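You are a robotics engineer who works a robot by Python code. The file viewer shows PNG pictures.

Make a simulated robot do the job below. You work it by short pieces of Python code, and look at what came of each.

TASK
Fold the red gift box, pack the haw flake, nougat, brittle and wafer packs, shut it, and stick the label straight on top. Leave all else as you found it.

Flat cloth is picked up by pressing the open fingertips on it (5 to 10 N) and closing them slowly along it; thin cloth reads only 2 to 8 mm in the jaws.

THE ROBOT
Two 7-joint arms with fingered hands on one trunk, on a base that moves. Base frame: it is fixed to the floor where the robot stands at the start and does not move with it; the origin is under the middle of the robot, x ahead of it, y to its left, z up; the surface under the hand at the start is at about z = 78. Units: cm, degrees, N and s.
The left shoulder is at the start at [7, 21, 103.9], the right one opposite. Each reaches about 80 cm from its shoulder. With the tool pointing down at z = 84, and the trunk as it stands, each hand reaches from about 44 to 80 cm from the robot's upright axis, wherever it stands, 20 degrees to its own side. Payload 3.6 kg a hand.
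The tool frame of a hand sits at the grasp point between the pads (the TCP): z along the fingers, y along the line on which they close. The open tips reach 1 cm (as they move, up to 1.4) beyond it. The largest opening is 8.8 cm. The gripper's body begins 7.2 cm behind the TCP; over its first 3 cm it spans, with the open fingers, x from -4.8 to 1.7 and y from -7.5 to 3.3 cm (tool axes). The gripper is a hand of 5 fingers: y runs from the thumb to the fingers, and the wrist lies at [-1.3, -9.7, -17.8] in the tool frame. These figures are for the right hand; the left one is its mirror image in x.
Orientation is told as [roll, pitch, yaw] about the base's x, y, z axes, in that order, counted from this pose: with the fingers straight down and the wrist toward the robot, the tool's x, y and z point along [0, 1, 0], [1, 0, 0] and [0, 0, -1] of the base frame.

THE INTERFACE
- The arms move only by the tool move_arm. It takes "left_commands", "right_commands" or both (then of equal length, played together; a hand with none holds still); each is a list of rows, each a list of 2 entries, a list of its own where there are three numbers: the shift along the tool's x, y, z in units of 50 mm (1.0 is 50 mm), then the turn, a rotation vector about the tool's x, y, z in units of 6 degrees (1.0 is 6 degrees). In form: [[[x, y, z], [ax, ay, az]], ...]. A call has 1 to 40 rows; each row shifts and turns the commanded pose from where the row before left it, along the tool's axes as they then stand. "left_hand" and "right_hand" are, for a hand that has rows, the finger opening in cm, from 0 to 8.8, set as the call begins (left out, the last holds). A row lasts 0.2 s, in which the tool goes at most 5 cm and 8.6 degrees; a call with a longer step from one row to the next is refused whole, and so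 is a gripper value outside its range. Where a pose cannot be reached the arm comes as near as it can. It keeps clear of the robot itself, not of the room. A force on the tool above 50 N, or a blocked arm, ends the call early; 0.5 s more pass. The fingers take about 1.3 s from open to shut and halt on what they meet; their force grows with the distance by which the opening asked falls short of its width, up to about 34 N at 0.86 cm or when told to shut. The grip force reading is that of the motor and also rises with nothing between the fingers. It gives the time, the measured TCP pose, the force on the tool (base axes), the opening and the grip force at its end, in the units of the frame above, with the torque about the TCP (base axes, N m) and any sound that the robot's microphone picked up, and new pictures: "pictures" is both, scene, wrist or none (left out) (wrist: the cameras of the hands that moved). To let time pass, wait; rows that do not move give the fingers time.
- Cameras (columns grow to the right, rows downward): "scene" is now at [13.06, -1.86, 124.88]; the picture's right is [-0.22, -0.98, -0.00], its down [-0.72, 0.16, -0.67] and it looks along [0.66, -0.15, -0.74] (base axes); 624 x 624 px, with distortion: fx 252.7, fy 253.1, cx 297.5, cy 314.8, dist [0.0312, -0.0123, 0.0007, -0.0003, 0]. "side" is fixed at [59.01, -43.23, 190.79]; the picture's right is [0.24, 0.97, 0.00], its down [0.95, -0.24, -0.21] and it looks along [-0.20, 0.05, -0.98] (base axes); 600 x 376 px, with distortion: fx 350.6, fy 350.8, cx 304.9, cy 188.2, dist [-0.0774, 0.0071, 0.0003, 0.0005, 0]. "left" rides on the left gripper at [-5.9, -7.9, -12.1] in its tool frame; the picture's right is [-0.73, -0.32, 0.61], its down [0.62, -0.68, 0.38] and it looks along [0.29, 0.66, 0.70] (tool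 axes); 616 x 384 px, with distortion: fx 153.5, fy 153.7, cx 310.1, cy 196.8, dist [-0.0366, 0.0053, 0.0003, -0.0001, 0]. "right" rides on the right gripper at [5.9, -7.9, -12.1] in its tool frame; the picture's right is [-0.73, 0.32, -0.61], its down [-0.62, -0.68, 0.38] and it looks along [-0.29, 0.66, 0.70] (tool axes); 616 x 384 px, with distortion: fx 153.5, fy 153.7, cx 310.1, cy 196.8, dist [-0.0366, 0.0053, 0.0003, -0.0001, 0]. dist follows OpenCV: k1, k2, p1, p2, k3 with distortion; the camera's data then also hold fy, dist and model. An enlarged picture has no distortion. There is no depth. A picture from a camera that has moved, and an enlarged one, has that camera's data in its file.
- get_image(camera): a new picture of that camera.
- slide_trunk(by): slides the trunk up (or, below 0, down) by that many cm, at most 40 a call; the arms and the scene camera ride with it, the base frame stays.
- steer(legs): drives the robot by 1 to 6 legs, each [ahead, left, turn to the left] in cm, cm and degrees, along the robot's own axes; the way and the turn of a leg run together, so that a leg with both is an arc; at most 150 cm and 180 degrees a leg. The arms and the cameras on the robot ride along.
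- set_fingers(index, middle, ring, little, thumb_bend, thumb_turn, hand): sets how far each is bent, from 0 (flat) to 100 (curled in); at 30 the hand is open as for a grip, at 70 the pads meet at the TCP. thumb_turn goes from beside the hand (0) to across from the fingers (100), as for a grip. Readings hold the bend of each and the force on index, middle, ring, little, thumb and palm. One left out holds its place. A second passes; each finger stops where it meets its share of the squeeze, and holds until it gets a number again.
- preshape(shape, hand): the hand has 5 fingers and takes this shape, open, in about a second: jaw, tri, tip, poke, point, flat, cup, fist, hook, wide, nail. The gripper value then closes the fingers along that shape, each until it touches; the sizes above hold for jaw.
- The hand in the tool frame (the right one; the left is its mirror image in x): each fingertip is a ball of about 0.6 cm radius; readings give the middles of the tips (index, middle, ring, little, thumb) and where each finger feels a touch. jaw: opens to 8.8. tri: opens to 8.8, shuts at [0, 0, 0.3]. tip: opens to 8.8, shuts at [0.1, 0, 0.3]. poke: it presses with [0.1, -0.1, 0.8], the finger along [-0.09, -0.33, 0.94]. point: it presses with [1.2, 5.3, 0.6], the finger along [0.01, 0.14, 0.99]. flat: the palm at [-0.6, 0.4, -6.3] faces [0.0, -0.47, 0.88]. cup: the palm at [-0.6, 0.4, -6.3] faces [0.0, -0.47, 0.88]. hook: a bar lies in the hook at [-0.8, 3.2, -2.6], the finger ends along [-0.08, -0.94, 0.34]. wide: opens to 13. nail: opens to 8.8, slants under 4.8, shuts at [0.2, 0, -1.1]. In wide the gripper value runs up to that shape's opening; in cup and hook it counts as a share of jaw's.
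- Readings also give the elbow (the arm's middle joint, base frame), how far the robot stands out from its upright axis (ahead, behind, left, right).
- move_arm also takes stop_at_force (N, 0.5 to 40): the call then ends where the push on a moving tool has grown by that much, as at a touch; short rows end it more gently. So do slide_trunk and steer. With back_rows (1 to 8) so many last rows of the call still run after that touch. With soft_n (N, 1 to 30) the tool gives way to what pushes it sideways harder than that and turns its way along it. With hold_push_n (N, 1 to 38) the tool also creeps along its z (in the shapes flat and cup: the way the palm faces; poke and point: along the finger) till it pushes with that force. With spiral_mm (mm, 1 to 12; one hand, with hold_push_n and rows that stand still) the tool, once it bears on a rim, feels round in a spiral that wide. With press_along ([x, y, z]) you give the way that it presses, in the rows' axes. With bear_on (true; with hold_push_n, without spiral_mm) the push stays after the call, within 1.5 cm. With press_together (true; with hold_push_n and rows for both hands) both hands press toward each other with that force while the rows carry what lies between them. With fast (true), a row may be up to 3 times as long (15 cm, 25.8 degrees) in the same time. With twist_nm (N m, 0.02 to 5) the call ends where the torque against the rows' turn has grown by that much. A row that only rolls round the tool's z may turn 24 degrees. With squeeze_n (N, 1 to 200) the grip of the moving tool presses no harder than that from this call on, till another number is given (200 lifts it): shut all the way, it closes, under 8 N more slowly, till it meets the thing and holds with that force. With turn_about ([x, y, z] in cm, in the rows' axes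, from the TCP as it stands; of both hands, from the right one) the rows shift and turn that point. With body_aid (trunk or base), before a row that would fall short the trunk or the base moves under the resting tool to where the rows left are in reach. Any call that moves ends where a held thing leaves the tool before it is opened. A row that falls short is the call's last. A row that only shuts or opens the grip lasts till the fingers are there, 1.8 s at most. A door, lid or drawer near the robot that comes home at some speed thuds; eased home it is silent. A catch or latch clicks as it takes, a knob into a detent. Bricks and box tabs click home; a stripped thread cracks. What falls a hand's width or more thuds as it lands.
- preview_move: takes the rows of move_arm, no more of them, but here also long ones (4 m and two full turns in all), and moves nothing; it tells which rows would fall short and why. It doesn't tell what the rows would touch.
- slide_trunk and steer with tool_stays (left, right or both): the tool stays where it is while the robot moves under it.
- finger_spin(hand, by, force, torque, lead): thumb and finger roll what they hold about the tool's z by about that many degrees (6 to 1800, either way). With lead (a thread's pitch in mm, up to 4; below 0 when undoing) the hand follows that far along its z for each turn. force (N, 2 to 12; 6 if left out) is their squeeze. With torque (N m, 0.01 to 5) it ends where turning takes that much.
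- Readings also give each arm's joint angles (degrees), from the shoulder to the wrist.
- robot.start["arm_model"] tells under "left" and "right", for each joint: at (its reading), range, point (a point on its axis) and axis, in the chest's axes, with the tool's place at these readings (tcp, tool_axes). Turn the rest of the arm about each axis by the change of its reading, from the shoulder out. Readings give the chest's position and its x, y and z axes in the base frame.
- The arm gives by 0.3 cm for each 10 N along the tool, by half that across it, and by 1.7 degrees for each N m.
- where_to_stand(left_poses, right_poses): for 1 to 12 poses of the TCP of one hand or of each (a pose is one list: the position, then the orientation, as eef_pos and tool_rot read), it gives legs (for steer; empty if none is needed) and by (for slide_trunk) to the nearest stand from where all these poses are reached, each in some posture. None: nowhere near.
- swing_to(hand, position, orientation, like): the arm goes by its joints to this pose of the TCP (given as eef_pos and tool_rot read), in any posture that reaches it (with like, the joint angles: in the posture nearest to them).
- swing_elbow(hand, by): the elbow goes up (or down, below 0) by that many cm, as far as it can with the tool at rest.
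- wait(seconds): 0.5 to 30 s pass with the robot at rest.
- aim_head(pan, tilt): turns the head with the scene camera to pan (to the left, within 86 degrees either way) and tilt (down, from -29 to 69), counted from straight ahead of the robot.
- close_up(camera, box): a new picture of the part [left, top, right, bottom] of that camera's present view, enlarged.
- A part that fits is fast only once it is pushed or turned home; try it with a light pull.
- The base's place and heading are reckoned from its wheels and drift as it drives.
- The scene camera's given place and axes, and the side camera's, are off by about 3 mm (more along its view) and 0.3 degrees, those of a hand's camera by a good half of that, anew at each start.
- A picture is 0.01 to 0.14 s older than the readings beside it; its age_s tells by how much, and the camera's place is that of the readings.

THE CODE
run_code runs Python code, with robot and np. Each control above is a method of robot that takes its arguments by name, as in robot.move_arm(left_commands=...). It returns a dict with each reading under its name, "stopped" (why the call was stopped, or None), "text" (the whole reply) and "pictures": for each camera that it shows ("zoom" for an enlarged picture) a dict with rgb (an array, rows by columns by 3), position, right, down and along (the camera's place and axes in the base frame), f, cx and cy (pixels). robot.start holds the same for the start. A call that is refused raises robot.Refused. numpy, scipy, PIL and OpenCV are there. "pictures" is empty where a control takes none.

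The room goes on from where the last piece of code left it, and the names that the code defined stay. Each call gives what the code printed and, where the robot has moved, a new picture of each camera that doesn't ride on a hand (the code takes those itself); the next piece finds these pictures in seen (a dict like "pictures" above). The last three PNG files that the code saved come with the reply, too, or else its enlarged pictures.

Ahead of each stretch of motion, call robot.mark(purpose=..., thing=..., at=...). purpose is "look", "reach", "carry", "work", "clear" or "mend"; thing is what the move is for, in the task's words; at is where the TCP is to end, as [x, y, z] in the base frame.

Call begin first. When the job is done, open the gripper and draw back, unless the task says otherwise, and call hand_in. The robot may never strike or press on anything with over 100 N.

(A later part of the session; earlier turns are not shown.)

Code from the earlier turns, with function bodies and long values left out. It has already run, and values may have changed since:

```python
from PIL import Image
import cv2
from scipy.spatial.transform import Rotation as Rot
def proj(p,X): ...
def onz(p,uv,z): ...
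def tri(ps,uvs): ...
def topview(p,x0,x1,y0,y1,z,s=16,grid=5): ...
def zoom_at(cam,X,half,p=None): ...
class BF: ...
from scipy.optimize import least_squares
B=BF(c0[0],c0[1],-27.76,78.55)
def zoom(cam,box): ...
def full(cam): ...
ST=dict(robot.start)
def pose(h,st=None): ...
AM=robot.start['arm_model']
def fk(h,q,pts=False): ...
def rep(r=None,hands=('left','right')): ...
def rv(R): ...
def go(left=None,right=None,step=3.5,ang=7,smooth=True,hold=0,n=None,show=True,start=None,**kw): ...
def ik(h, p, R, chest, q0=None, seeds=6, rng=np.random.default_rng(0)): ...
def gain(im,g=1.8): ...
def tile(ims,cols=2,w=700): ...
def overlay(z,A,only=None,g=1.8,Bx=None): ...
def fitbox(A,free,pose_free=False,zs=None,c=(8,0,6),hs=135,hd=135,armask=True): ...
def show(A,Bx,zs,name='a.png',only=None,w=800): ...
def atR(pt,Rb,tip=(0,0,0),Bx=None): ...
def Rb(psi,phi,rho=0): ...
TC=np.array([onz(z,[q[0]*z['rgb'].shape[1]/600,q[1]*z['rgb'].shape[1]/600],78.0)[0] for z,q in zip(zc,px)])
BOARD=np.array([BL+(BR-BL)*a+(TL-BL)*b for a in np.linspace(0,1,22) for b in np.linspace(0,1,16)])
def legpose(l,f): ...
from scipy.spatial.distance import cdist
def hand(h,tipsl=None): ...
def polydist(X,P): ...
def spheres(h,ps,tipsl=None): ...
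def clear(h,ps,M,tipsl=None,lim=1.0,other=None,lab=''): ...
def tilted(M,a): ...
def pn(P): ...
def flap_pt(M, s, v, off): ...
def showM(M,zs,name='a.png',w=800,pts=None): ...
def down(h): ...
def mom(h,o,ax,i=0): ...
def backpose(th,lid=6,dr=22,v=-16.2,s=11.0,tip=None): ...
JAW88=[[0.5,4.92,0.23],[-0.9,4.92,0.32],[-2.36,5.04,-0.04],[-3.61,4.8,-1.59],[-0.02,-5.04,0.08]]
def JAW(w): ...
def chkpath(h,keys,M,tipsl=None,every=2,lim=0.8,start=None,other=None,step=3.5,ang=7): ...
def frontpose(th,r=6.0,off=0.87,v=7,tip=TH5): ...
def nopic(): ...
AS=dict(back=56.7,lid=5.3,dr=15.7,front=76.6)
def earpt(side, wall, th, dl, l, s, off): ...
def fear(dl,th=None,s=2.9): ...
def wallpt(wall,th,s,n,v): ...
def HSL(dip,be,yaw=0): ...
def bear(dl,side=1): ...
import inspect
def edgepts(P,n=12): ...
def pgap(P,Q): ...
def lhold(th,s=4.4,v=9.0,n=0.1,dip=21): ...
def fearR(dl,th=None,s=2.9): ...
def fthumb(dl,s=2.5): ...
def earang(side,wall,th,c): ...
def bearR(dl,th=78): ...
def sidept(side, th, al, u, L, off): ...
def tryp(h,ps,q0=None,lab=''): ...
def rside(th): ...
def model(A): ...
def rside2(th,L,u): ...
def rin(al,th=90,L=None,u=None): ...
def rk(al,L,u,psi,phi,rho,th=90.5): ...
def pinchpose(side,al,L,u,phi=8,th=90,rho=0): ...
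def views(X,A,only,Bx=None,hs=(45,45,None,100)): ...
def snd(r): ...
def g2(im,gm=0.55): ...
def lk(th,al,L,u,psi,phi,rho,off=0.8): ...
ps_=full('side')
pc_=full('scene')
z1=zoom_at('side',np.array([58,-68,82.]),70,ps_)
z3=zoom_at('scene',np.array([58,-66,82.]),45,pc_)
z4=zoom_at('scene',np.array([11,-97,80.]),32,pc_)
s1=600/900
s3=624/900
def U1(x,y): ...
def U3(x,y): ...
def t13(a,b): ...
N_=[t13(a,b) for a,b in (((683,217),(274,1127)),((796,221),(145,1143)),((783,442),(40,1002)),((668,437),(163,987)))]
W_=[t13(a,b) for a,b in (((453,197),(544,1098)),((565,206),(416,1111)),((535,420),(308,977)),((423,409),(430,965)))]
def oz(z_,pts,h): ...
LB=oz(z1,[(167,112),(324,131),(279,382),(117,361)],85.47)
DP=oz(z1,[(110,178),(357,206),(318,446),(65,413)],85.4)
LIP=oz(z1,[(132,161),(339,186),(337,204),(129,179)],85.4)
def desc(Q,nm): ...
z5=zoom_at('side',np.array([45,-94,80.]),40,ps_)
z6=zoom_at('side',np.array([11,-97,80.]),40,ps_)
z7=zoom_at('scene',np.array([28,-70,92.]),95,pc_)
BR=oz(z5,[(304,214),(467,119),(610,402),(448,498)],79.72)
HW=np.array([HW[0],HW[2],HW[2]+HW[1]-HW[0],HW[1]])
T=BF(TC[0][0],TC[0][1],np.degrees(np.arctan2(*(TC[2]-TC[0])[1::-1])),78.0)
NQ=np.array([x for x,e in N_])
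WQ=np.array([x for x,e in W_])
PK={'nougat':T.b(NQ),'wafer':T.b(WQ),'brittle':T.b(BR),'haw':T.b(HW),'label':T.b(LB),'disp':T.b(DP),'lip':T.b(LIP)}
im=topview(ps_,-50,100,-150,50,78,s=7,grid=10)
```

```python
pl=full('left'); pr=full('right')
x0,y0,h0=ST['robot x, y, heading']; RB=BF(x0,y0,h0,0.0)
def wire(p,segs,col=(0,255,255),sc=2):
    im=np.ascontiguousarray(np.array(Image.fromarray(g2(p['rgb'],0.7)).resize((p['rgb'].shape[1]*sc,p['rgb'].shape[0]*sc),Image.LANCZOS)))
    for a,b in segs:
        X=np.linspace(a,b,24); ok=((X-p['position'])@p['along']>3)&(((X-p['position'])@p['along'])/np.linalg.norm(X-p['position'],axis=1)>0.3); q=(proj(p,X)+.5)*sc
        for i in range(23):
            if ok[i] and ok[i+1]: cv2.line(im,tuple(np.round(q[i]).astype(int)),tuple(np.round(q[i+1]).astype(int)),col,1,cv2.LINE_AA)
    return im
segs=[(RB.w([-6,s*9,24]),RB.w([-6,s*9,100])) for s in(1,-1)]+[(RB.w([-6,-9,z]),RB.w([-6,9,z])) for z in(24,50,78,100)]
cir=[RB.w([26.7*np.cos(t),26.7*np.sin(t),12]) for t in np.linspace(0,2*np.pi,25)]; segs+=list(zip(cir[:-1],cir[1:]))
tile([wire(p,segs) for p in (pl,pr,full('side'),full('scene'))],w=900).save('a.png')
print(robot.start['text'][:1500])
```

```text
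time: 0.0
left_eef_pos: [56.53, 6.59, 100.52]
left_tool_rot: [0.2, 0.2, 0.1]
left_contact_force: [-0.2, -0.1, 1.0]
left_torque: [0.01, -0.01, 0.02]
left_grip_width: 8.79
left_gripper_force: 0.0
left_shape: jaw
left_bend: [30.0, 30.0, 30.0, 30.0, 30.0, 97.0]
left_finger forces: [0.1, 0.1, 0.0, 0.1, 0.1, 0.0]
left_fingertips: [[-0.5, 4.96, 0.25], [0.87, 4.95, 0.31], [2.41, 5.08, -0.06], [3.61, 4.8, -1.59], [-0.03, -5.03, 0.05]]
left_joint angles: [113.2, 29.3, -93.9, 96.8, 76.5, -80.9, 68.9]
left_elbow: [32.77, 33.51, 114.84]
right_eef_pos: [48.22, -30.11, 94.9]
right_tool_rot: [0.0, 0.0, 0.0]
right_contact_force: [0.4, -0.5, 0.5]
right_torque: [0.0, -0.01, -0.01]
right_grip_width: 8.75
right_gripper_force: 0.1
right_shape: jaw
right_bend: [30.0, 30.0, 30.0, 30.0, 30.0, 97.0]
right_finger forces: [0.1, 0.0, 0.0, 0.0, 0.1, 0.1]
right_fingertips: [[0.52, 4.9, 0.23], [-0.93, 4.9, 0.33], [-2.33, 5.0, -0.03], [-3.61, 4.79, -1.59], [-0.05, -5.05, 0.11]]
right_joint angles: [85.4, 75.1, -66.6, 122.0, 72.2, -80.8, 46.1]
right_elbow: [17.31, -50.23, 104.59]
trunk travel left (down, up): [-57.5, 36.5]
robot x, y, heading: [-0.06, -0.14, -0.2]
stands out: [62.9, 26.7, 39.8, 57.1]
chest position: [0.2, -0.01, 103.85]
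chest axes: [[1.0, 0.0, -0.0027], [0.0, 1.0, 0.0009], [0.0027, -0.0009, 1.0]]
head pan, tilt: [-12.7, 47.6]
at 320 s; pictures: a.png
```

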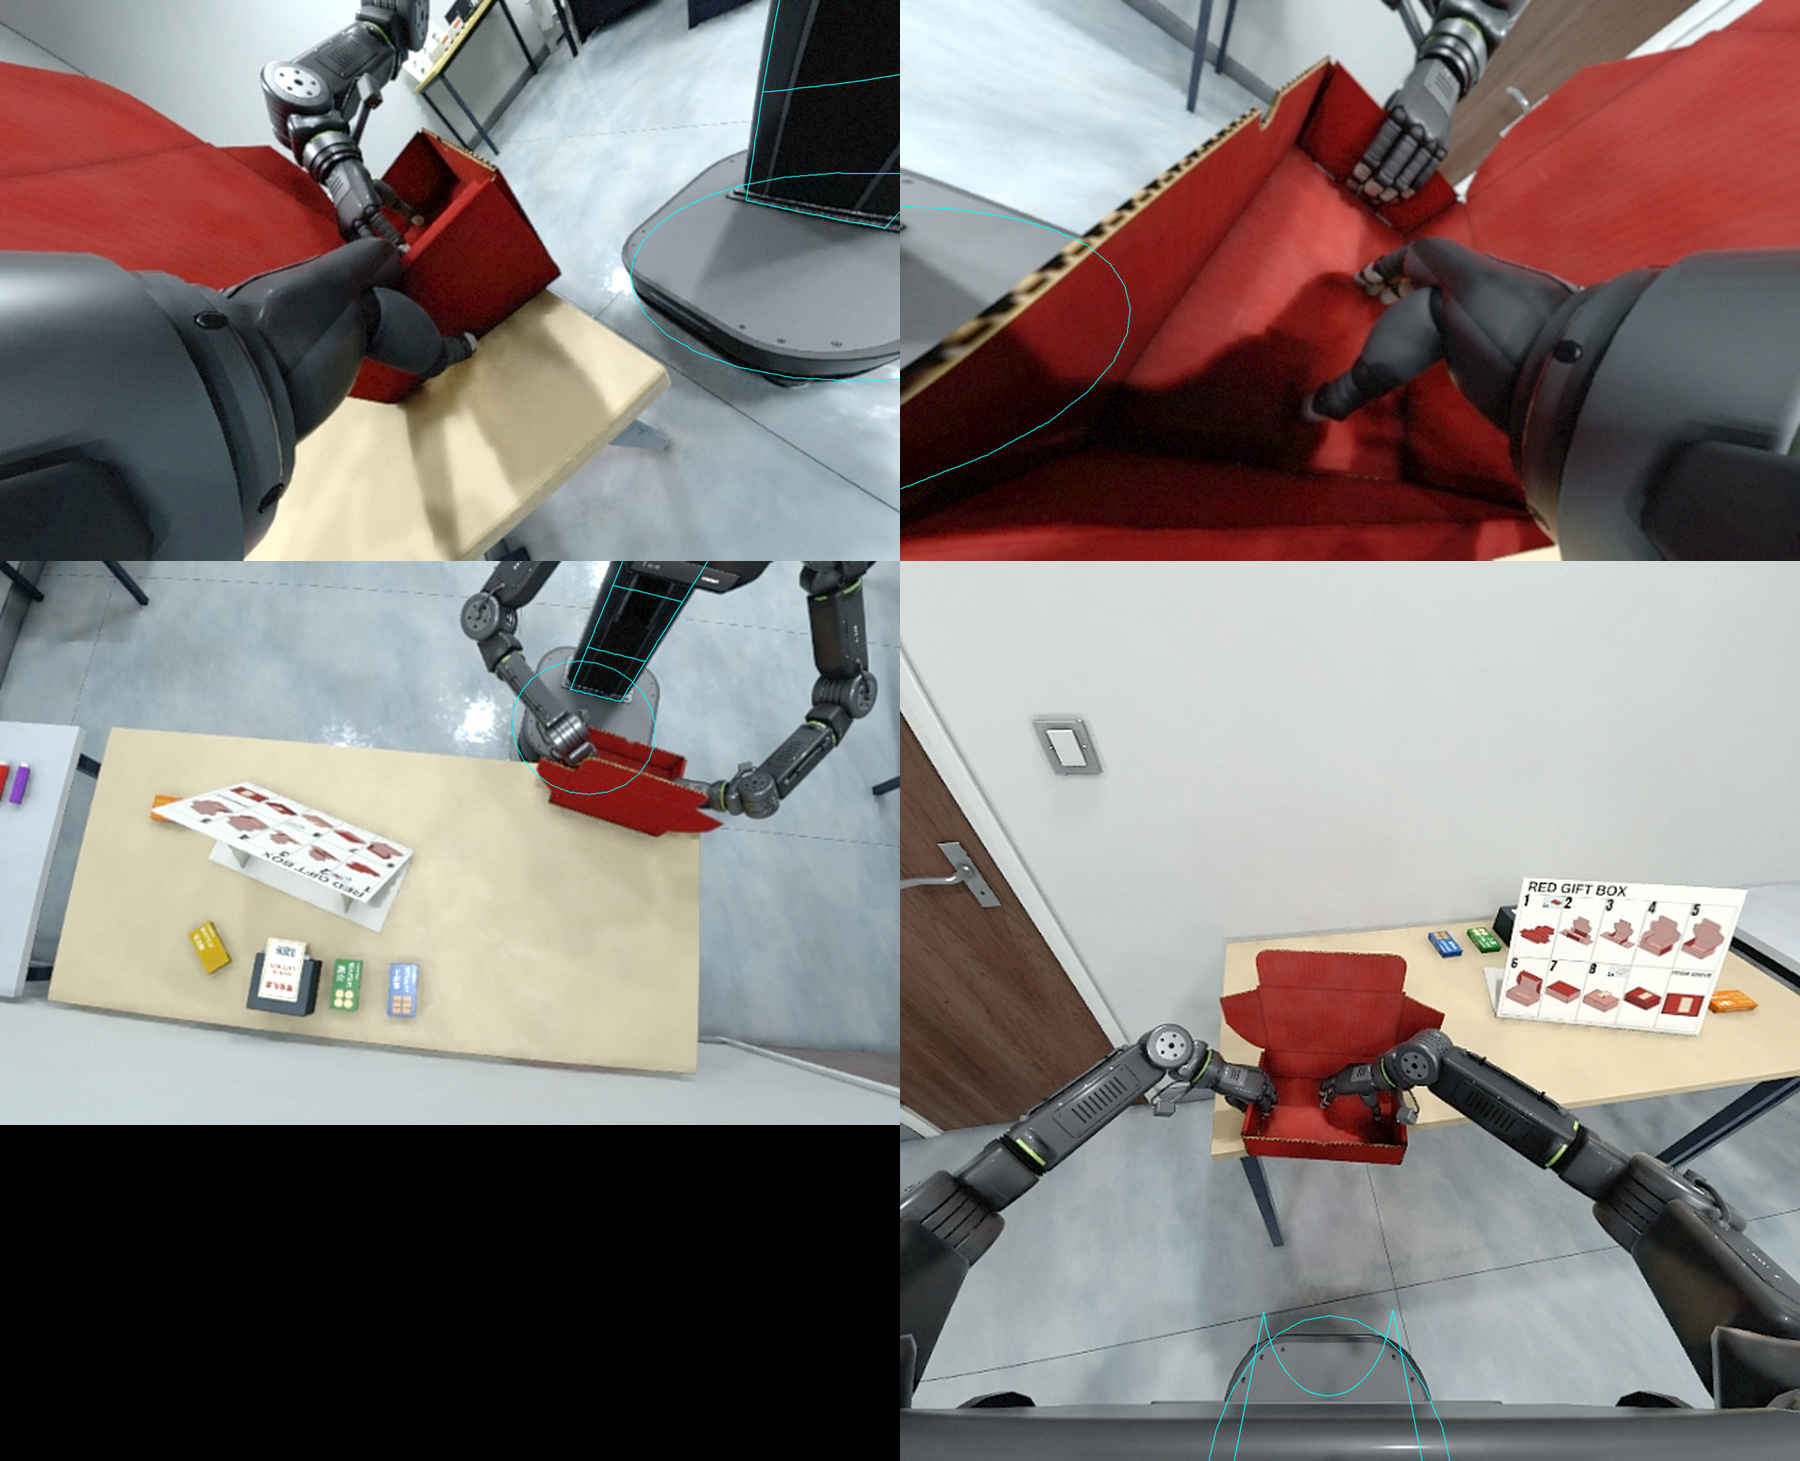

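```python
def chest_at(a,v,hd,z=116.8):
    o=T.w([a,v,0]); return (np.array([o[0],o[1],z]),Rot.from_euler('z',T.a+hd,degrees=True).as_matrix())
def atT(pt,psi,phi=0,rho=0,tip=(0,0,0)): return atR(pt,Rb(psi,phi,rho),tip,T)
def boxcloud(Bx,A,n=9):
    P=[]
    for k,Q in model(A).items():
        c=Q.mean(0); E=edgepts(Q,n); P+=[E,c+(E-c)*0.5]
    return Bx.w(np.vstack(P))
def cub(Q,z0,z1,n=6):
    E=edgepts(np.c_[Q[:,:2],np.zeros(4)],n); c=E.mean(0); return T.w(np.vstack([E+[0,0,z] for z in np.linspace(z0,z1,4)]+[c+(E-c)*f+[0,0,z1] for f in(0.3,0.65)]))
def armsph(h,q,chest):
    p,R,Ps,_=fk(h,q,True); Ps=Ps@chest[1].T+chest[0]
    X=np.vstack([np.linspace(Ps[1],Ps[3],7),np.linspace(Ps[3],Ps[5],8)[1:]]); r=np.r_[np.full(6,5.5),6.5,5.5,np.full(4,4.8),5.5,5.5]; return X,r
def armclear(h,q,chest,obs):
    X,r=armsph(h,q,chest); o={k:round(float((cdist(X,P).min(1)-r).min()),1) for k,P in obs.items()}
    Xt=T.b(X); m=(Xt[:,0]>-4)&(Xt[:,1]<4)
    if m.any(): o['table']=round(float((Xt[m,2]-r[m]).min()),1)
    return o
def handclear(h,ps,obs,tipsl=None):
    S,N=hand(h,tipsl if tipsl is not None else JAW88); X=S[:,:3]@ps[1].T+ps[0]; o={}
    for k,P in obs.items():
        d=cdist(X,P).min(1)-S[:,3]; i=d.argmin()
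        if d[i]<8: o[k]=(round(float(d[i]),1),N[i])
    d=T.b(X)[:,2]-S[:,3]; o['table']=(round(float(d.min()),1),N[d.argmin()]); return o
def ikfam(h,ps,chest,n=14):
    # postures for several elbow swivels
    lo,hi=np.array(AM[h]['range']).T; pc=chest[1].T@(ps[0]-chest[0]); Rc=chest[1].T@ps[1]; q0,e,m=ik(h,*ps,chest); out=[]
    if e>0.2: return []
    for q3 in np.linspace(-110,10,n):
        def f(q):
            a,Ra=fk(h,q)[:2]; return np.r_[a-pc,rv(Ra.T@Rc)/3,(q[2]-q3)*0.02]
        s=least_squares(f,np.clip(q0,lo+.1,hi-.1),bounds=(lo,hi),max_nfev=40)
        if np.linalg.norm(s.fun[:6])<0.1 and abs(s.x[2]-q3)<3: out.append((s.x,np.min(np.minimum(s.x-lo,hi-s.x))))
    return out
def study(h,ps,chest,obs,lab='',tipsl=None):
    F=ikfam(h,ps,chest,7); print(lab,'hand',handclear(h,ps,obs,tipsl),'' if F else 'NO IK')
    for q,m in F:
        X,r=armsph(h,q,chest); print('   q',q.round(0),'m%.0f'%m,'elbow',T.b(X[6]).round(0),armclear(h,q,chest,obs))
o=T.w([11,-21,0]); BT=BF(o[0],o[1],T.a,B.z)
obs={'board':BOARD,'box':boxcloud(BT,AS),'disp':cub(PK['disp'],0,7.4)}
S1=(-11,-76,-5); c1=chest_at(*S1)
study('left',atT([51.5,-62.3,1.0],-87,8,18),c1,obs,'nougat',JAW(7.4))
study('left',atT([51.7,-74.1,1.0],-90,8,18),c1,obs,'wafer',JAW(7.0))
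study('left',atR([0,-4,1.2],Rb(0,0,0),Bx=BT),c1,obs,'place psi0',JAW(7))
study('left',atR([0,-4,1.2],Rb(90,0,-10),Bx=BT),c1,obs,'place psi90',JAW(7))
study('left',atR([0,-4,1.2],Rb(-90,0,15),Bx=BT),c1,obs,'place psi-90',JAW(7))
nopic()
```

```text
nougat hand {'table': (-0.6, 'thumb3')} 
   q [  76.   39. -110.   63.  152.  -32. -106.] m12 elbow [ 23. -40.  32.] {'board': 14.3, 'box': 3.5, 'disp': 25.4, 'table': 11.3}
   q [ 65.  41. -90.  63. 129. -37. -95.] m35 elbow [ 22. -40.  28.] {'board': 14.3, 'box': 1.7, 'disp': 25.4, 'table': 11.3}
   q [ 55.  39. -70.  63. 111. -44. -88.] m37 elbow [ 20. -40.  25.] {'board': 14.3, 'box': -1.1, 'disp': 25.4, 'table': 11.3}
   q [ 46.  35. -50.  63.  95. -53. -86.] m28 elbow [ 19. -42.  22.] {'board': 14.0, 'box': -3.1, 'disp': 25.4, 'table': 11.3}
   q [ 39.  28. -30.  63.  80. -63. -86.] m18 elbow [ 18. -44.  19.] {'board': 13.4, 'box': -1.0, 'disp': 25.4, 'table': 11.3}
   q [ 35.  17. -10.  63.  63. -74. -90.] m7 elbow [ 17. -49.  16.] {'board': 11.4, 'box': 3.2, 'disp': 25.4, 'table': 9.8}
wafer hand {'disp': (0.9, 'middle2'), 'table': (-0.6, 'thumb3')} 
   q [  76.   25. -110.   59.  145.  -27.  -95.] m19 elbow [ 26. -48.  31.] {'board': 6.2, 'box': 9.3, 'disp': 14.7, 'table': 11.3}
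   q [ 66.  26. -90.  59. 119. -34. -83.] m45 elbow [ 25. -47.  27.] {'board': 6.3, 'box': 6.1, 'disp': 14.7, 'table': 11.3}
   q [ 57.  25. -70.  59. 100. -43. -78.] m38 elbow [ 23. -47.  24.] {'board': 6.2, 'box': 4.1, 'disp': 14.7, 'table': 11.3}
   q [ 48.  20. -50.  59.  83. -52. -78.] m29 elbow [ 21. -49.  21.] {'board': 5.5, 'box': 4.4, 'disp': 14.7, 'table': 11.3}
   q [ 42.  13. -30.  59.  67. -62. -81.] m19 elbow [ 20. -52.  18.] {'board': 4.1, 'box': 6.9, 'disp': 14.7, 'table': 11.3}
   q [ 38.   3. -10.  59.  50. -72. -87.] m9 elbow [ 19. -56.  16.] {'board': 2.2, 'box': 11.0, 'disp': 14.7, 'table': 9.9}
   q [ 38.  -8.  10.  59.  33. -79. -96.] m2 elbow [ 18. -61.  17.] {'board': -0.5, 'box': 15.8, 'disp': 14.7, 'table': 10.1}
place psi0 hand {'box': (-0.0, 'middle3'), 'table': (0.2, 'middle3')} 
   q [  35.  116. -110.  114.   88.   20.   -2.] m30 elbow [ -7. -26.  47.] {'board': 36.6, 'box': 6.1, 'disp': 59.0, 'table': 13.7}
   q [  3. 113. -90. 114.  96.  34.  -1.] m30 elbow [ -0. -26.  48.] {'board': 36.6, 'box': 6.1, 'disp': 59.0, 'table': 13.7}
   q [-30. 116. -70. 114. 102.  48.   2.] m30 elbow [  6. -27.  48.] {'board': 36.6, 'box': 6.1, 'disp': 59.0, 'table': 13.7}
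place psi90 hand {'box': (1.1, 'little3'), 'table': (0.1, 'middle3')} NO IK
place psi-90 hand {'box': (1.1, 'index3'), 'table': (0.2, 'index3')} 
   q [  50.  109. -110.   91.  -17.   53.   19.] m28 elbow [ -6. -25.  43.] {'board': 36.6, 'box': 6.5, 'disp': 59.0, 'table': 13.4}
   q [ 18. 107. -90.  91.   0.  51.   6.] m30 elbow [ -2. -25.  45.] {'board': 36.6, 'box': 6.5, 'disp': 59.0, 'table': 13.4}
   q [-14. 109. -70.  91.  18.  53.  -7.] m28 elbow [  3. -26.  46.] {'board': 36.6, 'box': 6.5, 'disp': 59.0, 'table': 13.4}
   q [-63. 122. -50.  91.  54.  68. -31.] m3 elbow [ 14. -30.  44.] {'board': 36.2, 'box': 4.0, 'disp': 59.0, 'table': 13.4}
at 320 s; pictures: a.png
```

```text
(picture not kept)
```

```python
print('legs on floor',T.b(onz(ps_,np.array([[96,28],[26,24],[585,152]]),0.0)).round(0))
o=T.w([11.5,-18,0]); BT=BF(o[0],o[1],T.a,B.z)
obs={'board':BOARD,'box':boxcloud(BT,AS),'disp':cub(PK['disp'],0,7.4)}
for zt in (116.8,122):
    c1=chest_at(-11,-86,-10,zt); print('--- trunk',zt)
    study('left',atT([51.5,-62.3,1.2],-87,2,18),c1,obs,'nougat',JAW(7.4))
    study('right',atT([19,-118.2,1.2],-2.6,0,5),c1,obs,'haw',JAW(7.2))
clear('right',pose('right'),model(AS),None,lim=3.5)
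```

```text
legs on floor [[ -89. -202.  -78.]
 [ -91. -254.  -78.]
 [ -35.  110.  -78.]]
--- trunk 116.8
nougat hand {'table': (0.1, 'thumb3')} 
   q [  76.   55. -110.   65.  148.  -38. -109.] m16 elbow [ 22. -47.  33.] {'board': 12.1, 'box': 10.5, 'disp': 24.2, 'table': 12.7}
   q [  65.   56.  -90.   65.  131.  -43. -101.] m33 elbow [ 21. -46.  31.] {'board': 12.1, 'box': 8.0, 'disp': 24.2, 'table': 12.7}
   q [ 53.  55. -70.  65. 117. -48. -96.] m33 elbow [ 20. -46.  28.] {'board': 12.0, 'box': 6.1, 'disp': 24.2, 'table': 12.7}
   q [ 43.  51. -50.  65. 104. -55. -92.] m26 elbow [ 19. -47.  25.] {'board': 11.7, 'box': 5.4, 'disp': 24.2, 'table': 12.7}
   q [ 35.  45. -30.  65.  89. -64. -91.] m17 elbow [ 18. -49.  22.] {'board': 10.7, 'box': 6.5, 'disp': 24.2, 'table': 12.7}
   q [ 30.  35. -10.  65.  73. -75. -93.] m6 elbow [ 17. -52.  18.] {'board': 9.0, 'box': 9.8, 'disp': 24.2, 'table': 11.8}
haw hand {'table': (-0.1, 'middle3')} 
   q [  62.   82. -110.  133.    9.  -42.   84.] m11 elbow [  -8. -138.   35.] {'board': 12.6, 'box': 73.2, 'disp': 44.3, 'table': 13.3}
   q [ 44.  83. -90. 133.  11. -42.  80.] m11 elbow [  -9. -138.   34.] {'board': 12.6, 'box': 73.2, 'disp': 44.3, 'table': 13.3}
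   q [ 25.  82. -70. 133.  13. -43.  76.] m11 elbow [ -10. -138.   33.] {'board': 12.6, 'box': 73.2, 'disp': 44.2, 'table': 13.3}
   q [  6.  81. -50. 133.  15. -43.  72.] m11 elbow [ -11. -138.   32.] {'board': 12.6, 'box': 73.2, 'disp': 44.2, 'table': 13.3}
   q [-12.  76. -30. 133.  18. -45.  64.] m11 elbow [ -12. -137.   30.] {'board': 12.6, 'box': 73.2, 'disp': 44.2, 'table': 13.3}
   q [-25.  63. -10. 133.  25. -50.  45.] m11 elbow [ -16. -134.   25.] {'board': 12.6, 'box': 73.2, 'disp': 44.2, 'table': 13.3}
   q [-25.  25.  10. 133.  30. -70.   4.] m11 elbow [ -19. -119.   13.] {'board': 12.6, 'box': 73.2, 'disp': 44.2, 'table': 11.3}
--- trunk 122
nougat hand {'table': (0.1, 'thumb3')} 
   q [  69.   49. -110.   55.  157.  -38. -120.] m7 elbow [ 23. -49.  35.] {'board': 11.5, 'box': 13.7, 'disp': 24.2, 'table': 12.7}
   q [  60.   50.  -90.   55.  138.  -42. -111.] m26 elbow [ 22. -48.  33.] {'board': 11.5, 'box': 11.4, 'disp': 24.2, 'table': 12.7}
   q [  50.   49.  -70.   55.  121.  -47. -105.] m34 elbow [ 20. -48.  30.] {'board': 11.4, 'box': 9.7, 'disp': 24.2, 'table': 12.7}
   q [  41.   45.  -50.   55.  105.  -54. -101.] m27 elbow [ 19. -49.  28.] {'board': 10.9, 'box': 8.8, 'disp': 24.2, 'table': 12.7}
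   q [  35.   40.  -30.   55.   90.  -62. -100.] m19 elbow [ 18. -51.  25.] {'board': 10.0, 'box': 9.4, 'disp': 24.2, 'table': 12.7}
   q [  31.   31.  -10.   55.   73.  -71. -102.] m10 elbow [ 18. -54.  23.] {'board': 8.6, 'box': 11.7, 'disp': 24.2, 'table': 12.7}
   q [  31.   21.   10.   55.   54.  -80. -107.] m1 elbow [ 18. -58.  21.] {'board': 6.2, 'box': 15.6, 'disp': 24.1, 'table': 12.7}
haw hand {'table': (-0.1, 'middle3')} 
   q [  55.   76. -110.  124.   -2.  -39.   93.] m20 elbow [  -5. -138.   37.] {'board': 12.6, 'box': 74.6, 'disp': 44.3, 'table': 13.3}
   q [ 37.  77. -90. 124.   1. -39.  86.] m20 elbow [  -7. -138.   36.] {'board': 12.6, 'box': 74.6, 'disp': 44.3, 'table': 13.3}
   q [ 19.  76. -70. 124.   5. -39.  79.] m20 elbow [  -9. -137.   35.] {'board': 12.6, 'box': 74.6, 'disp': 44.3, 'table': 13.3}
   q [  2.  73. -50. 124.   9. -40.  70.] m20 elbow [ -11. -136.   33.] {'board': 12.6, 'box': 74.6, 'disp': 44.2, 'table': 13.3}
   q [-14.  66. -30. 124.  14. -42.  57.] m20 elbow [ -14. -135.   30.] {'board': 12.6, 'box': 74.6, 'disp': 44.2, 'table': 13.3}
   q [-26.  50. -10. 124.  23. -48.  32.] m20 elbow [ -18. -130.   25.] {'board': 12.6, 'box': 74.6, 'disp': 44.2, 'table': 13.3}
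   q [-26.  17.  10. 124.  28. -64.  -6.] m17 elbow [ -19. -115.   16.] {'board': 12.6, 'box': 74.6, 'disp': 44.2, 'table': 13.0}
 thumb3-floor -0.2, middle3-floor -0.1, index3-floor 0.1, thumb3-table 0.1, middle3-table 0.2, ring3-floor 0.2, index3-table 0.4, ring3-table 0.6, middle2-floor 1.0
at 320 s; pictures: none, as the robot has not moved
```

```python
def lerpB(B0,B1,f): return BF(B0.x+(B1.x-B0.x)*f,B0.y+(B1.y-B0.y)*f,B0.a+(B1.a-B0.a)*f,B0.z)
pl_=B.b(pose('left')[0]); pr_=B.b(pose('right')[0]); Rr_=B.R.T@pose('right')[1]
KLs=[];KRs=[]
for f in (0.0,0.25,0.5,0.75,1.0):
    Bf=lerpB(B,BT,f)
    KLs.append(atR(pl_+[0,0.1,0.3],Rb(-90,2,2),Bx=Bf)); KRs.append(atR(pr_+[0.6 if f==0 else 1.5,0,0.9],Rr_,Bx=Bf))
tryp('left',KLs[-1]); tryp('right',KRs[-1])
robot.mark(purpose='carry',thing='red gift box (fully onto the table)',at=list(KLs[-1][0]))
r=go(left=KLs[:1],right=KRs[:1],n=2,show=False)
r=go(left=KLs[1:],right=KRs[1:],step=1.3,ang=3); snd(r)
B.set(BT.x,BT.y,BT.a)
A,Bx,zs=fitbox(AS,['back','front','lid'],True); show(A,Bx,zs)
print(T.b(Bx.o),Bx.a-T.a)
```

```text
[ 3.5 16.1  1.6] [ 59.  46. -78.  82. 103. -50. -61.] e0.00 m31
 [10.6  0.8  1.8] [ 66.  13. -82.  50. 106. -54. -64.] e0.00 m27
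t 324.5 left box [ 3.47 16.09  1.56] ang [-76.9   1.9   1.7] F [-1.2  0.4 -0.2] w 1.13 ff [1.2, 1.4, 1.1, 0.1, 3.7, 0.0] q6 -64.9
t 324.5 right box [10.82  0.86  1.66] ang [90.2  2.5 -0.3] F [ 1.1  0.1 -0.5] w 8.25 ff [0.1, 0.1, 0.1, 0.1, 0.0, 0.1] q6 -65.5
sounds: []
{'back': 84.8, 'front': 87.6, 'lid': 5.4} pose shift [0.36 0.07 1.86]
[ 11.86 -17.93   0.23] 1.8591189323558872
at 325 s; pictures: scene, side, a.png
```

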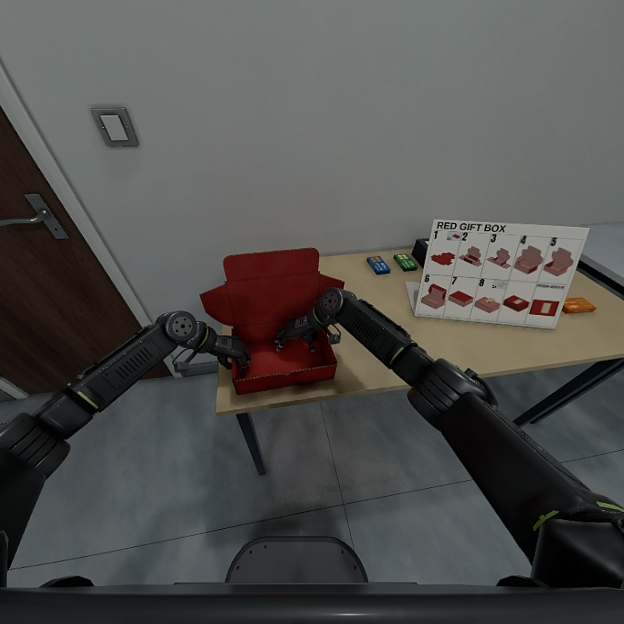

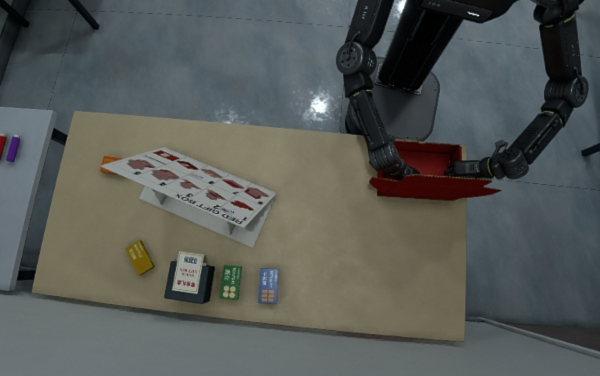

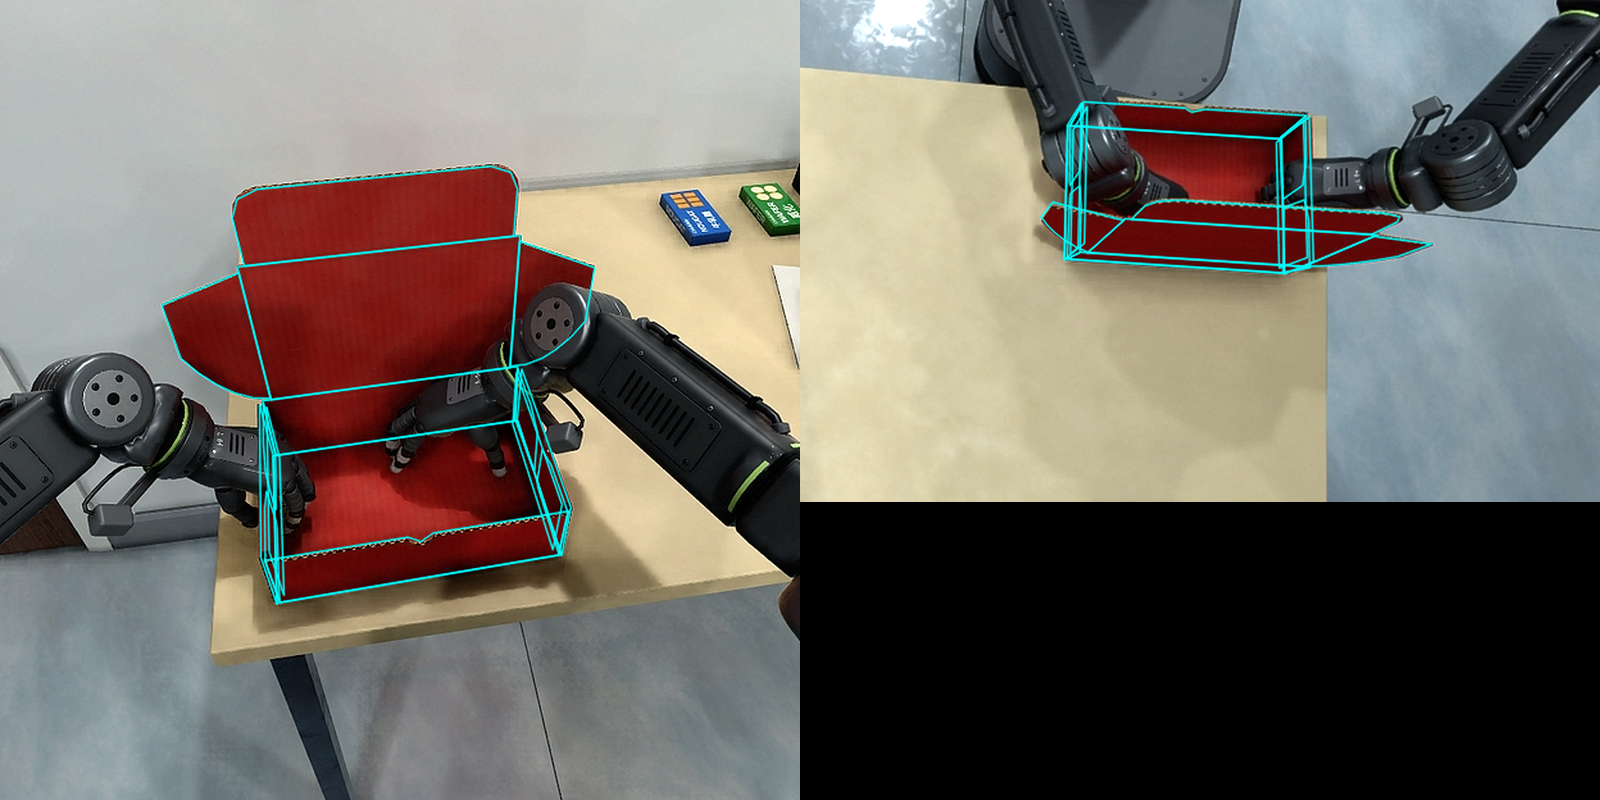

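```python
import inspect
B.set(Bx.x,Bx.y,Bx.a)
print(B.x,B.y,B.a, T.x,T.y,T.a)
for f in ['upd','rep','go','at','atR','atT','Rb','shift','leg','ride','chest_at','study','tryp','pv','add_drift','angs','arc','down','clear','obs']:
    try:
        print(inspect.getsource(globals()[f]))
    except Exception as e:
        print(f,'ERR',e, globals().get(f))
```

```text
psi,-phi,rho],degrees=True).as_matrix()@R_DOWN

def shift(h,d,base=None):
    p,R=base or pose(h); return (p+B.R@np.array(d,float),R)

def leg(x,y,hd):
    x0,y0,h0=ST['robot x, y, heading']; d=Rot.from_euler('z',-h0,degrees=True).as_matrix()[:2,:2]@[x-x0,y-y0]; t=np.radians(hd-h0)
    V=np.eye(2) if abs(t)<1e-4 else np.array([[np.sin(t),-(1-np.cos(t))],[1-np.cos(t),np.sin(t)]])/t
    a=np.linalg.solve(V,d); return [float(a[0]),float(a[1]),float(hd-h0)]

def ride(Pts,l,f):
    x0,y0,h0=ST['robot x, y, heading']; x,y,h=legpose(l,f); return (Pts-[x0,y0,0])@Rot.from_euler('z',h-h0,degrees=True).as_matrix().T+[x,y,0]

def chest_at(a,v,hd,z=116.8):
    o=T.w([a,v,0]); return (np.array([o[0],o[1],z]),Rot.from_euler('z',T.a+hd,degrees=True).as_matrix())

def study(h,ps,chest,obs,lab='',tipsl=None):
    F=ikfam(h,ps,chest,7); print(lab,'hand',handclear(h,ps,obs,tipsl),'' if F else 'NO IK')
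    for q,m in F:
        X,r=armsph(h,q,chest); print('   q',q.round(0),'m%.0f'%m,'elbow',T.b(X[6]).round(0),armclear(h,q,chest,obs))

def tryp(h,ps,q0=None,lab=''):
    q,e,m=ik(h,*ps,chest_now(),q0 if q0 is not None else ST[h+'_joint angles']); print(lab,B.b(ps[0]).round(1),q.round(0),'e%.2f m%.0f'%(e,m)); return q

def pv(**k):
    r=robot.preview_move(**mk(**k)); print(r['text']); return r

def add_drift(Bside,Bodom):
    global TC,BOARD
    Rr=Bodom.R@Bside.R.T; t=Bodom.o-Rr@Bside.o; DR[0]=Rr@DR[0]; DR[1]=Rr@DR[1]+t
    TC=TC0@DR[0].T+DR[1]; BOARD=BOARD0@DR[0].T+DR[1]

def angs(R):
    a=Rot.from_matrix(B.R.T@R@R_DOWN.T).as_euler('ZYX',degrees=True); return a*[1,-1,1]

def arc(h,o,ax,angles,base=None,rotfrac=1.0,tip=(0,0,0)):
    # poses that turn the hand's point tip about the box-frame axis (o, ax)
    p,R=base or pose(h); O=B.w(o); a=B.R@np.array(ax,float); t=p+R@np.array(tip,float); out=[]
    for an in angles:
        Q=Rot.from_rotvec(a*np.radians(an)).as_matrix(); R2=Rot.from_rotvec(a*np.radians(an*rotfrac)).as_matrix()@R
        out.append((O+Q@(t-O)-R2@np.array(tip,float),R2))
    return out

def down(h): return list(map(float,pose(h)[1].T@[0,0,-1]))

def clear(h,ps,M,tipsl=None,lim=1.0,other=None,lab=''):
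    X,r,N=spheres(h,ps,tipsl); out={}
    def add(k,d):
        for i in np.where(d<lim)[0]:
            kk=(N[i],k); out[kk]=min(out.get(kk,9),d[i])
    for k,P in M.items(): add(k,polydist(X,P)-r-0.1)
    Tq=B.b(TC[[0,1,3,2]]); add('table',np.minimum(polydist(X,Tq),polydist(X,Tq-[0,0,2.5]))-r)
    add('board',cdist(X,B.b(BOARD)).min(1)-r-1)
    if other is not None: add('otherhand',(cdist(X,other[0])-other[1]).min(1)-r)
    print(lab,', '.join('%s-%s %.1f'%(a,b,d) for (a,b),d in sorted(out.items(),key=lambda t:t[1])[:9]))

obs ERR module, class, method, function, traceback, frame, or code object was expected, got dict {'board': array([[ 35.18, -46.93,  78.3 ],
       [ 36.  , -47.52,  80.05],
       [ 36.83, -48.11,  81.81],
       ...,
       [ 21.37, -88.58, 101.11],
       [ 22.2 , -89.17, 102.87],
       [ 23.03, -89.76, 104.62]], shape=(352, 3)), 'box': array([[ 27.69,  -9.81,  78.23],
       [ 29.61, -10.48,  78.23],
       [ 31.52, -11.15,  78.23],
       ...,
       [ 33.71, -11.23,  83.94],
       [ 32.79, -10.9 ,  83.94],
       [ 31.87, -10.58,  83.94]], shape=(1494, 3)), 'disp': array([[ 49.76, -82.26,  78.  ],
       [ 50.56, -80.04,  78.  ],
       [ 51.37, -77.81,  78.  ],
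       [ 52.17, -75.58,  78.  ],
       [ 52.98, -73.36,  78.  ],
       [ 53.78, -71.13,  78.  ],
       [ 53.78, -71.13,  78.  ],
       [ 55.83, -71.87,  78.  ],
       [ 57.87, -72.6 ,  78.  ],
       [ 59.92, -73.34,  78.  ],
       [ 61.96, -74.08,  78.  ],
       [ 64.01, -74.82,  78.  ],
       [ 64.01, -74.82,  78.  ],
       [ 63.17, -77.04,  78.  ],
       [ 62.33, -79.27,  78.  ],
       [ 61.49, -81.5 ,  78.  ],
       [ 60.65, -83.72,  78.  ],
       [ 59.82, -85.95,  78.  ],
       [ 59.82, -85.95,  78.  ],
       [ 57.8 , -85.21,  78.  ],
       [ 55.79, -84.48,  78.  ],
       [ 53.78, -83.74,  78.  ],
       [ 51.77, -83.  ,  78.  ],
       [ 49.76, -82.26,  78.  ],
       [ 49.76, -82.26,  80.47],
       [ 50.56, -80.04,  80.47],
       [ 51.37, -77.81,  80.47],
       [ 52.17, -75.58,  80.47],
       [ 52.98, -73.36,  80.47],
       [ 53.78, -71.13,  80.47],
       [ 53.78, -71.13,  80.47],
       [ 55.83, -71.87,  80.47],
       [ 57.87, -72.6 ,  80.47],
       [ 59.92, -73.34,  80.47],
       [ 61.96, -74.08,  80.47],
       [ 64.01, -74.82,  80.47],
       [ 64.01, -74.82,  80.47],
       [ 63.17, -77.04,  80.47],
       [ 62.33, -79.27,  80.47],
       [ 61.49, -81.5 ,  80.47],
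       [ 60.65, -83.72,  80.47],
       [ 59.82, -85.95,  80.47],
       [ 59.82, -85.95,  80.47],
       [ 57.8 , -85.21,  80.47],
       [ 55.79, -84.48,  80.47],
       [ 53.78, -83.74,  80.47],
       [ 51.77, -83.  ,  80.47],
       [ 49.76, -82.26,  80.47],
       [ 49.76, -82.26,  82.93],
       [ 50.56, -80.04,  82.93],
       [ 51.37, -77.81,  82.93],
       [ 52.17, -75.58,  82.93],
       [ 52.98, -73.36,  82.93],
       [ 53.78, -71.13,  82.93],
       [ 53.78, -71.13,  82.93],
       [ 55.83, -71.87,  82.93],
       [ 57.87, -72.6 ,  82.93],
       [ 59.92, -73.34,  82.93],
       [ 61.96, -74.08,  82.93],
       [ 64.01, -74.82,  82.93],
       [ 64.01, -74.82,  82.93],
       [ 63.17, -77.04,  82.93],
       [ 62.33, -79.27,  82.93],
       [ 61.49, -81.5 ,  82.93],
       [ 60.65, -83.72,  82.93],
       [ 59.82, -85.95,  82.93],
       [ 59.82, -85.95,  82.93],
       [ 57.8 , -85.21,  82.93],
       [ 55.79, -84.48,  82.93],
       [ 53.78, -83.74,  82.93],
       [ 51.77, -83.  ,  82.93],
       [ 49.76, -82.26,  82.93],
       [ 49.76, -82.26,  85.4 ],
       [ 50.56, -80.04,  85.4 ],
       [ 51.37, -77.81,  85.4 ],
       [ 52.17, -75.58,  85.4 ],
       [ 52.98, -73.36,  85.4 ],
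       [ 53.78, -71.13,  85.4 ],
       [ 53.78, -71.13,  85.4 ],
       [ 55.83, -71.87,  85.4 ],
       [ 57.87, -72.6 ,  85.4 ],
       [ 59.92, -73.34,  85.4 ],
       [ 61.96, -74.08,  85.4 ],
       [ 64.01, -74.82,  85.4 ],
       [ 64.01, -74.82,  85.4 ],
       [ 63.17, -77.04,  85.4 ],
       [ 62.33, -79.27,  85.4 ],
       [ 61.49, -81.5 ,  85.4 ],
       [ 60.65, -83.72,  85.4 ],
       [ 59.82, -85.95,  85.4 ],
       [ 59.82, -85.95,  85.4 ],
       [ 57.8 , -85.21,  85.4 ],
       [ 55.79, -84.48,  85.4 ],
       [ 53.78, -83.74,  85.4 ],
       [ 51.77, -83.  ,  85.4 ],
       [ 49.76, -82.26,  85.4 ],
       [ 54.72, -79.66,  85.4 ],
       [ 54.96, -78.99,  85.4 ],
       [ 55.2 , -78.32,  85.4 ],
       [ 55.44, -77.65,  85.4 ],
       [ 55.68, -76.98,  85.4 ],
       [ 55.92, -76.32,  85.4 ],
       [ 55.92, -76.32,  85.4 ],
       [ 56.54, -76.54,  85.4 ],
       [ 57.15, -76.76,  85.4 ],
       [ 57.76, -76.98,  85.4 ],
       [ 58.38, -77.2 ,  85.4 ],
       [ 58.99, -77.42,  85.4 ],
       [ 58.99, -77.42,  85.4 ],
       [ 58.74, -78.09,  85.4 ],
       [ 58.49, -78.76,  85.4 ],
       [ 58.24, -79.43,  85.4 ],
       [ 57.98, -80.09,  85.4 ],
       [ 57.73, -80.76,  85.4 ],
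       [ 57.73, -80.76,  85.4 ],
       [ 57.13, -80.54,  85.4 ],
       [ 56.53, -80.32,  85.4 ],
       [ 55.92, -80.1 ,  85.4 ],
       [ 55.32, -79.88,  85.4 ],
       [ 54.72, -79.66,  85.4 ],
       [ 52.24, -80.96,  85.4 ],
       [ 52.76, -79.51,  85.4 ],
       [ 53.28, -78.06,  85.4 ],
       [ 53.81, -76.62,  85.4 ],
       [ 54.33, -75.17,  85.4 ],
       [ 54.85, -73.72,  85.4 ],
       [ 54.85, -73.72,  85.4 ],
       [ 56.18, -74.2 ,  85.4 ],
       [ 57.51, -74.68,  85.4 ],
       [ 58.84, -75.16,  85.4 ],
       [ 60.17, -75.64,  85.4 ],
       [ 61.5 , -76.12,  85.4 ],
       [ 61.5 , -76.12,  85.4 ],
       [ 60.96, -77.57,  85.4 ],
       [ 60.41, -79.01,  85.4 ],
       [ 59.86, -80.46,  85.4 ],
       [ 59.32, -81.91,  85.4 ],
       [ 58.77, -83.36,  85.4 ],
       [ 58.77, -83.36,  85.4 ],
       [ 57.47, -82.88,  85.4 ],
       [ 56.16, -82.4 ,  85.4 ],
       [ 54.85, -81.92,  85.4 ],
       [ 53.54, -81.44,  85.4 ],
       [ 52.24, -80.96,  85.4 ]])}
at 325 s; pictures: none, as the robot has not moved
```

```python
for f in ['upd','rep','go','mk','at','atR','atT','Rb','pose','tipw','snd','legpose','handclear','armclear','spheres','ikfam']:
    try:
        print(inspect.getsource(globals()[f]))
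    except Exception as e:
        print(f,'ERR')
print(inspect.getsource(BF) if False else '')
print(B.x,B.y,B.a,B.o, T.x,T.y,T.a,T.o)
print({k:(v if np.size(v)<20 else '...') for k,v in ST.items()})
```

```text
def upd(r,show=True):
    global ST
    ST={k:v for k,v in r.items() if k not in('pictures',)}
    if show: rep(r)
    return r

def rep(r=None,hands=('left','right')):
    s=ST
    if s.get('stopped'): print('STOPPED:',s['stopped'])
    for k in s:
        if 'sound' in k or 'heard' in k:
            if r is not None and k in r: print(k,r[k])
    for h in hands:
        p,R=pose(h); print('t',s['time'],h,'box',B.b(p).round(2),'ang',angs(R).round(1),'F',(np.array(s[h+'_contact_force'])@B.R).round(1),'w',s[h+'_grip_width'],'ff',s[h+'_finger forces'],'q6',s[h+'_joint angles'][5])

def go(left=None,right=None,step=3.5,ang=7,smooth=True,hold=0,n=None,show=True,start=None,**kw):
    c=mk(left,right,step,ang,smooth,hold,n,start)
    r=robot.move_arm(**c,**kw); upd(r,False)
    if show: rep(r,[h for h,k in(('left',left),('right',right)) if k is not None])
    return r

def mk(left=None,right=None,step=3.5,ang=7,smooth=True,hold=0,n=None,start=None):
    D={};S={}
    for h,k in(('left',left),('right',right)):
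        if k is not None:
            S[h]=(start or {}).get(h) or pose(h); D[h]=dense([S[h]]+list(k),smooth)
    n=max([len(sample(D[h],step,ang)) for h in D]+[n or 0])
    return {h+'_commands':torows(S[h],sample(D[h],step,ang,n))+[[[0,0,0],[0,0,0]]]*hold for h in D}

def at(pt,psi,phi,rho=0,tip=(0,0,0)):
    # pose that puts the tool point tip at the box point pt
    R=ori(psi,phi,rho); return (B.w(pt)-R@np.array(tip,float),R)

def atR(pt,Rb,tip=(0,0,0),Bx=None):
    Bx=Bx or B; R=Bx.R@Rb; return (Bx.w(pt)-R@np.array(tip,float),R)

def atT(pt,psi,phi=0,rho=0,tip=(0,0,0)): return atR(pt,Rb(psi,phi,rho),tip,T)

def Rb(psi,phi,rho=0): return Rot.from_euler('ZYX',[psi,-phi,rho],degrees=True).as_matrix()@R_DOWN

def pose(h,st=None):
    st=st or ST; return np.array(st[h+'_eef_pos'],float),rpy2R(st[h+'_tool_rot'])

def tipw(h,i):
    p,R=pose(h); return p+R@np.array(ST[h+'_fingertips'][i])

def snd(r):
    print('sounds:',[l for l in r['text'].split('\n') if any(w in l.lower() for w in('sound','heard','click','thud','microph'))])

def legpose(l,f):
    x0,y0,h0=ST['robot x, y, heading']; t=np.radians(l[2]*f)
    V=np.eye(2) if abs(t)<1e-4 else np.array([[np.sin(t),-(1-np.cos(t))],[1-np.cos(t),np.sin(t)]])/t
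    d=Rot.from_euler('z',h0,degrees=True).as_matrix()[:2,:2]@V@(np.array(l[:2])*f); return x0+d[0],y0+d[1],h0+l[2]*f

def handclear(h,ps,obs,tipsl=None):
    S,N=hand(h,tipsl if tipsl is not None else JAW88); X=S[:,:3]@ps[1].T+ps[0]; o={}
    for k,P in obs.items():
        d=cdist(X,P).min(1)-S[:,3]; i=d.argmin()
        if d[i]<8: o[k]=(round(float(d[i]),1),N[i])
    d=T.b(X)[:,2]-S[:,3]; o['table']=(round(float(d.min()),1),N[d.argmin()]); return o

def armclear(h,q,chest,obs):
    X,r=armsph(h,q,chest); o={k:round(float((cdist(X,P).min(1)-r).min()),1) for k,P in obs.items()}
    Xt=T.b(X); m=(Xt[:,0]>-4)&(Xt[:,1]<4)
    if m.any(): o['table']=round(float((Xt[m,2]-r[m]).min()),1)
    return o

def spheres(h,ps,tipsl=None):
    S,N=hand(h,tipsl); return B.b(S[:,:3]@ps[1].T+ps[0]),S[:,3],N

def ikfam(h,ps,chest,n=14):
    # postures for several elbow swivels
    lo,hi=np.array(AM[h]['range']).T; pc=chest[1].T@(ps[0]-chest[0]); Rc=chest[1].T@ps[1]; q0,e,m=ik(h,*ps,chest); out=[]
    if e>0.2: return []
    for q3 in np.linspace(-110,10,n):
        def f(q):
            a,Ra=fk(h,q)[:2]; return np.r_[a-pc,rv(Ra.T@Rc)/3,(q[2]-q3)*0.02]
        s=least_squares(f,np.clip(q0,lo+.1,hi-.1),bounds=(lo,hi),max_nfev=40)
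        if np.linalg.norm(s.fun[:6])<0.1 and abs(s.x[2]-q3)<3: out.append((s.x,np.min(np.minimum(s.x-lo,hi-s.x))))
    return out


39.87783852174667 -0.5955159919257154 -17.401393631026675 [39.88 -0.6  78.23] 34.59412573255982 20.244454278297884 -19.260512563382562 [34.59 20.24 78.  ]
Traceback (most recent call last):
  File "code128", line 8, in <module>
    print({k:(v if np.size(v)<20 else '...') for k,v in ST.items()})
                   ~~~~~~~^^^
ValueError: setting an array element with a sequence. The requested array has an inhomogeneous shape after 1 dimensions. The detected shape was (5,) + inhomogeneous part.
at 325 s; pictures: none, as the robot has not moved
```

```python
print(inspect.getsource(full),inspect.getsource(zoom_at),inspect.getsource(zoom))
for k,v in ST.items():
    if k!='text': print(k,v)
zs=[full('scene'),full('side')]
tile([gain(z['rgb'],1.5) for z in zs],w=900).save('a.png')
zs=[zoom_at('scene',B.w([0,0,5]),110),zoom_at('side',B.w([0,0,5]),90)]
tile([overlay(z,AS) for z in zs],w=800).save('b.png')
```

```text
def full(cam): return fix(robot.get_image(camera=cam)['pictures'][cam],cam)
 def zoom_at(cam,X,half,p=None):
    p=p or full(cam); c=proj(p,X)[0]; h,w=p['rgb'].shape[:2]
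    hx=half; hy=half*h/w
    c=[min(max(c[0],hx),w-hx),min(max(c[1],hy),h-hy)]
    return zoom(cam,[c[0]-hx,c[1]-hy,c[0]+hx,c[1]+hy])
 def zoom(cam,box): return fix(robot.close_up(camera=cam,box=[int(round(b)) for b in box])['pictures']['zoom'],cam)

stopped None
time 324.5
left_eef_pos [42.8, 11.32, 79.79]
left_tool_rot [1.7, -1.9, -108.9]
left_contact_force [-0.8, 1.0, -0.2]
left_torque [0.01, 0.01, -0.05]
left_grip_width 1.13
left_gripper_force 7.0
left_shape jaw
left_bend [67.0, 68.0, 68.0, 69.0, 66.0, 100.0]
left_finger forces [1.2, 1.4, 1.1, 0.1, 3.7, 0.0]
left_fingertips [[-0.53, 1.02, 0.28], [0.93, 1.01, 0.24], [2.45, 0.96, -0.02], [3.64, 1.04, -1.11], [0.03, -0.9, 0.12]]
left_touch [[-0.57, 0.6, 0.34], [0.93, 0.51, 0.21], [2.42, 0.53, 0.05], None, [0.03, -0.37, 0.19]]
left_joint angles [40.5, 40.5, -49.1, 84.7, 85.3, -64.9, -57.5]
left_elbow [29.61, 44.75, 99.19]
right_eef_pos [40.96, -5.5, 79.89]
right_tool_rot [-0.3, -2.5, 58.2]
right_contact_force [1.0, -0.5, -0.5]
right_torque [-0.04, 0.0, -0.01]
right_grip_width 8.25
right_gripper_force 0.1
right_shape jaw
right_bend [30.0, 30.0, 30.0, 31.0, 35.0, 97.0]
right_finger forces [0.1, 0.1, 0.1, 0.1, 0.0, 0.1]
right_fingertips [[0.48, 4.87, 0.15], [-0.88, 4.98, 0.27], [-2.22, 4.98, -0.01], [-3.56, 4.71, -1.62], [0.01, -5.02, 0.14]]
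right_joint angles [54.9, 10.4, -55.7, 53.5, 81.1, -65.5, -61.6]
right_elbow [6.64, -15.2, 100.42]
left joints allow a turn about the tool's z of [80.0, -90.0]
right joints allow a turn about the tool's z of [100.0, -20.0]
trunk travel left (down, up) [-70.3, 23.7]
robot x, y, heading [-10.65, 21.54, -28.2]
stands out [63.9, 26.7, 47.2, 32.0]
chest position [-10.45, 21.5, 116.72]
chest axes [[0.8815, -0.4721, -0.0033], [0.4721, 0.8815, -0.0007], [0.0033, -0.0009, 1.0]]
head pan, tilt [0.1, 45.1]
at 325 s; pictures: a.png, b.png
```

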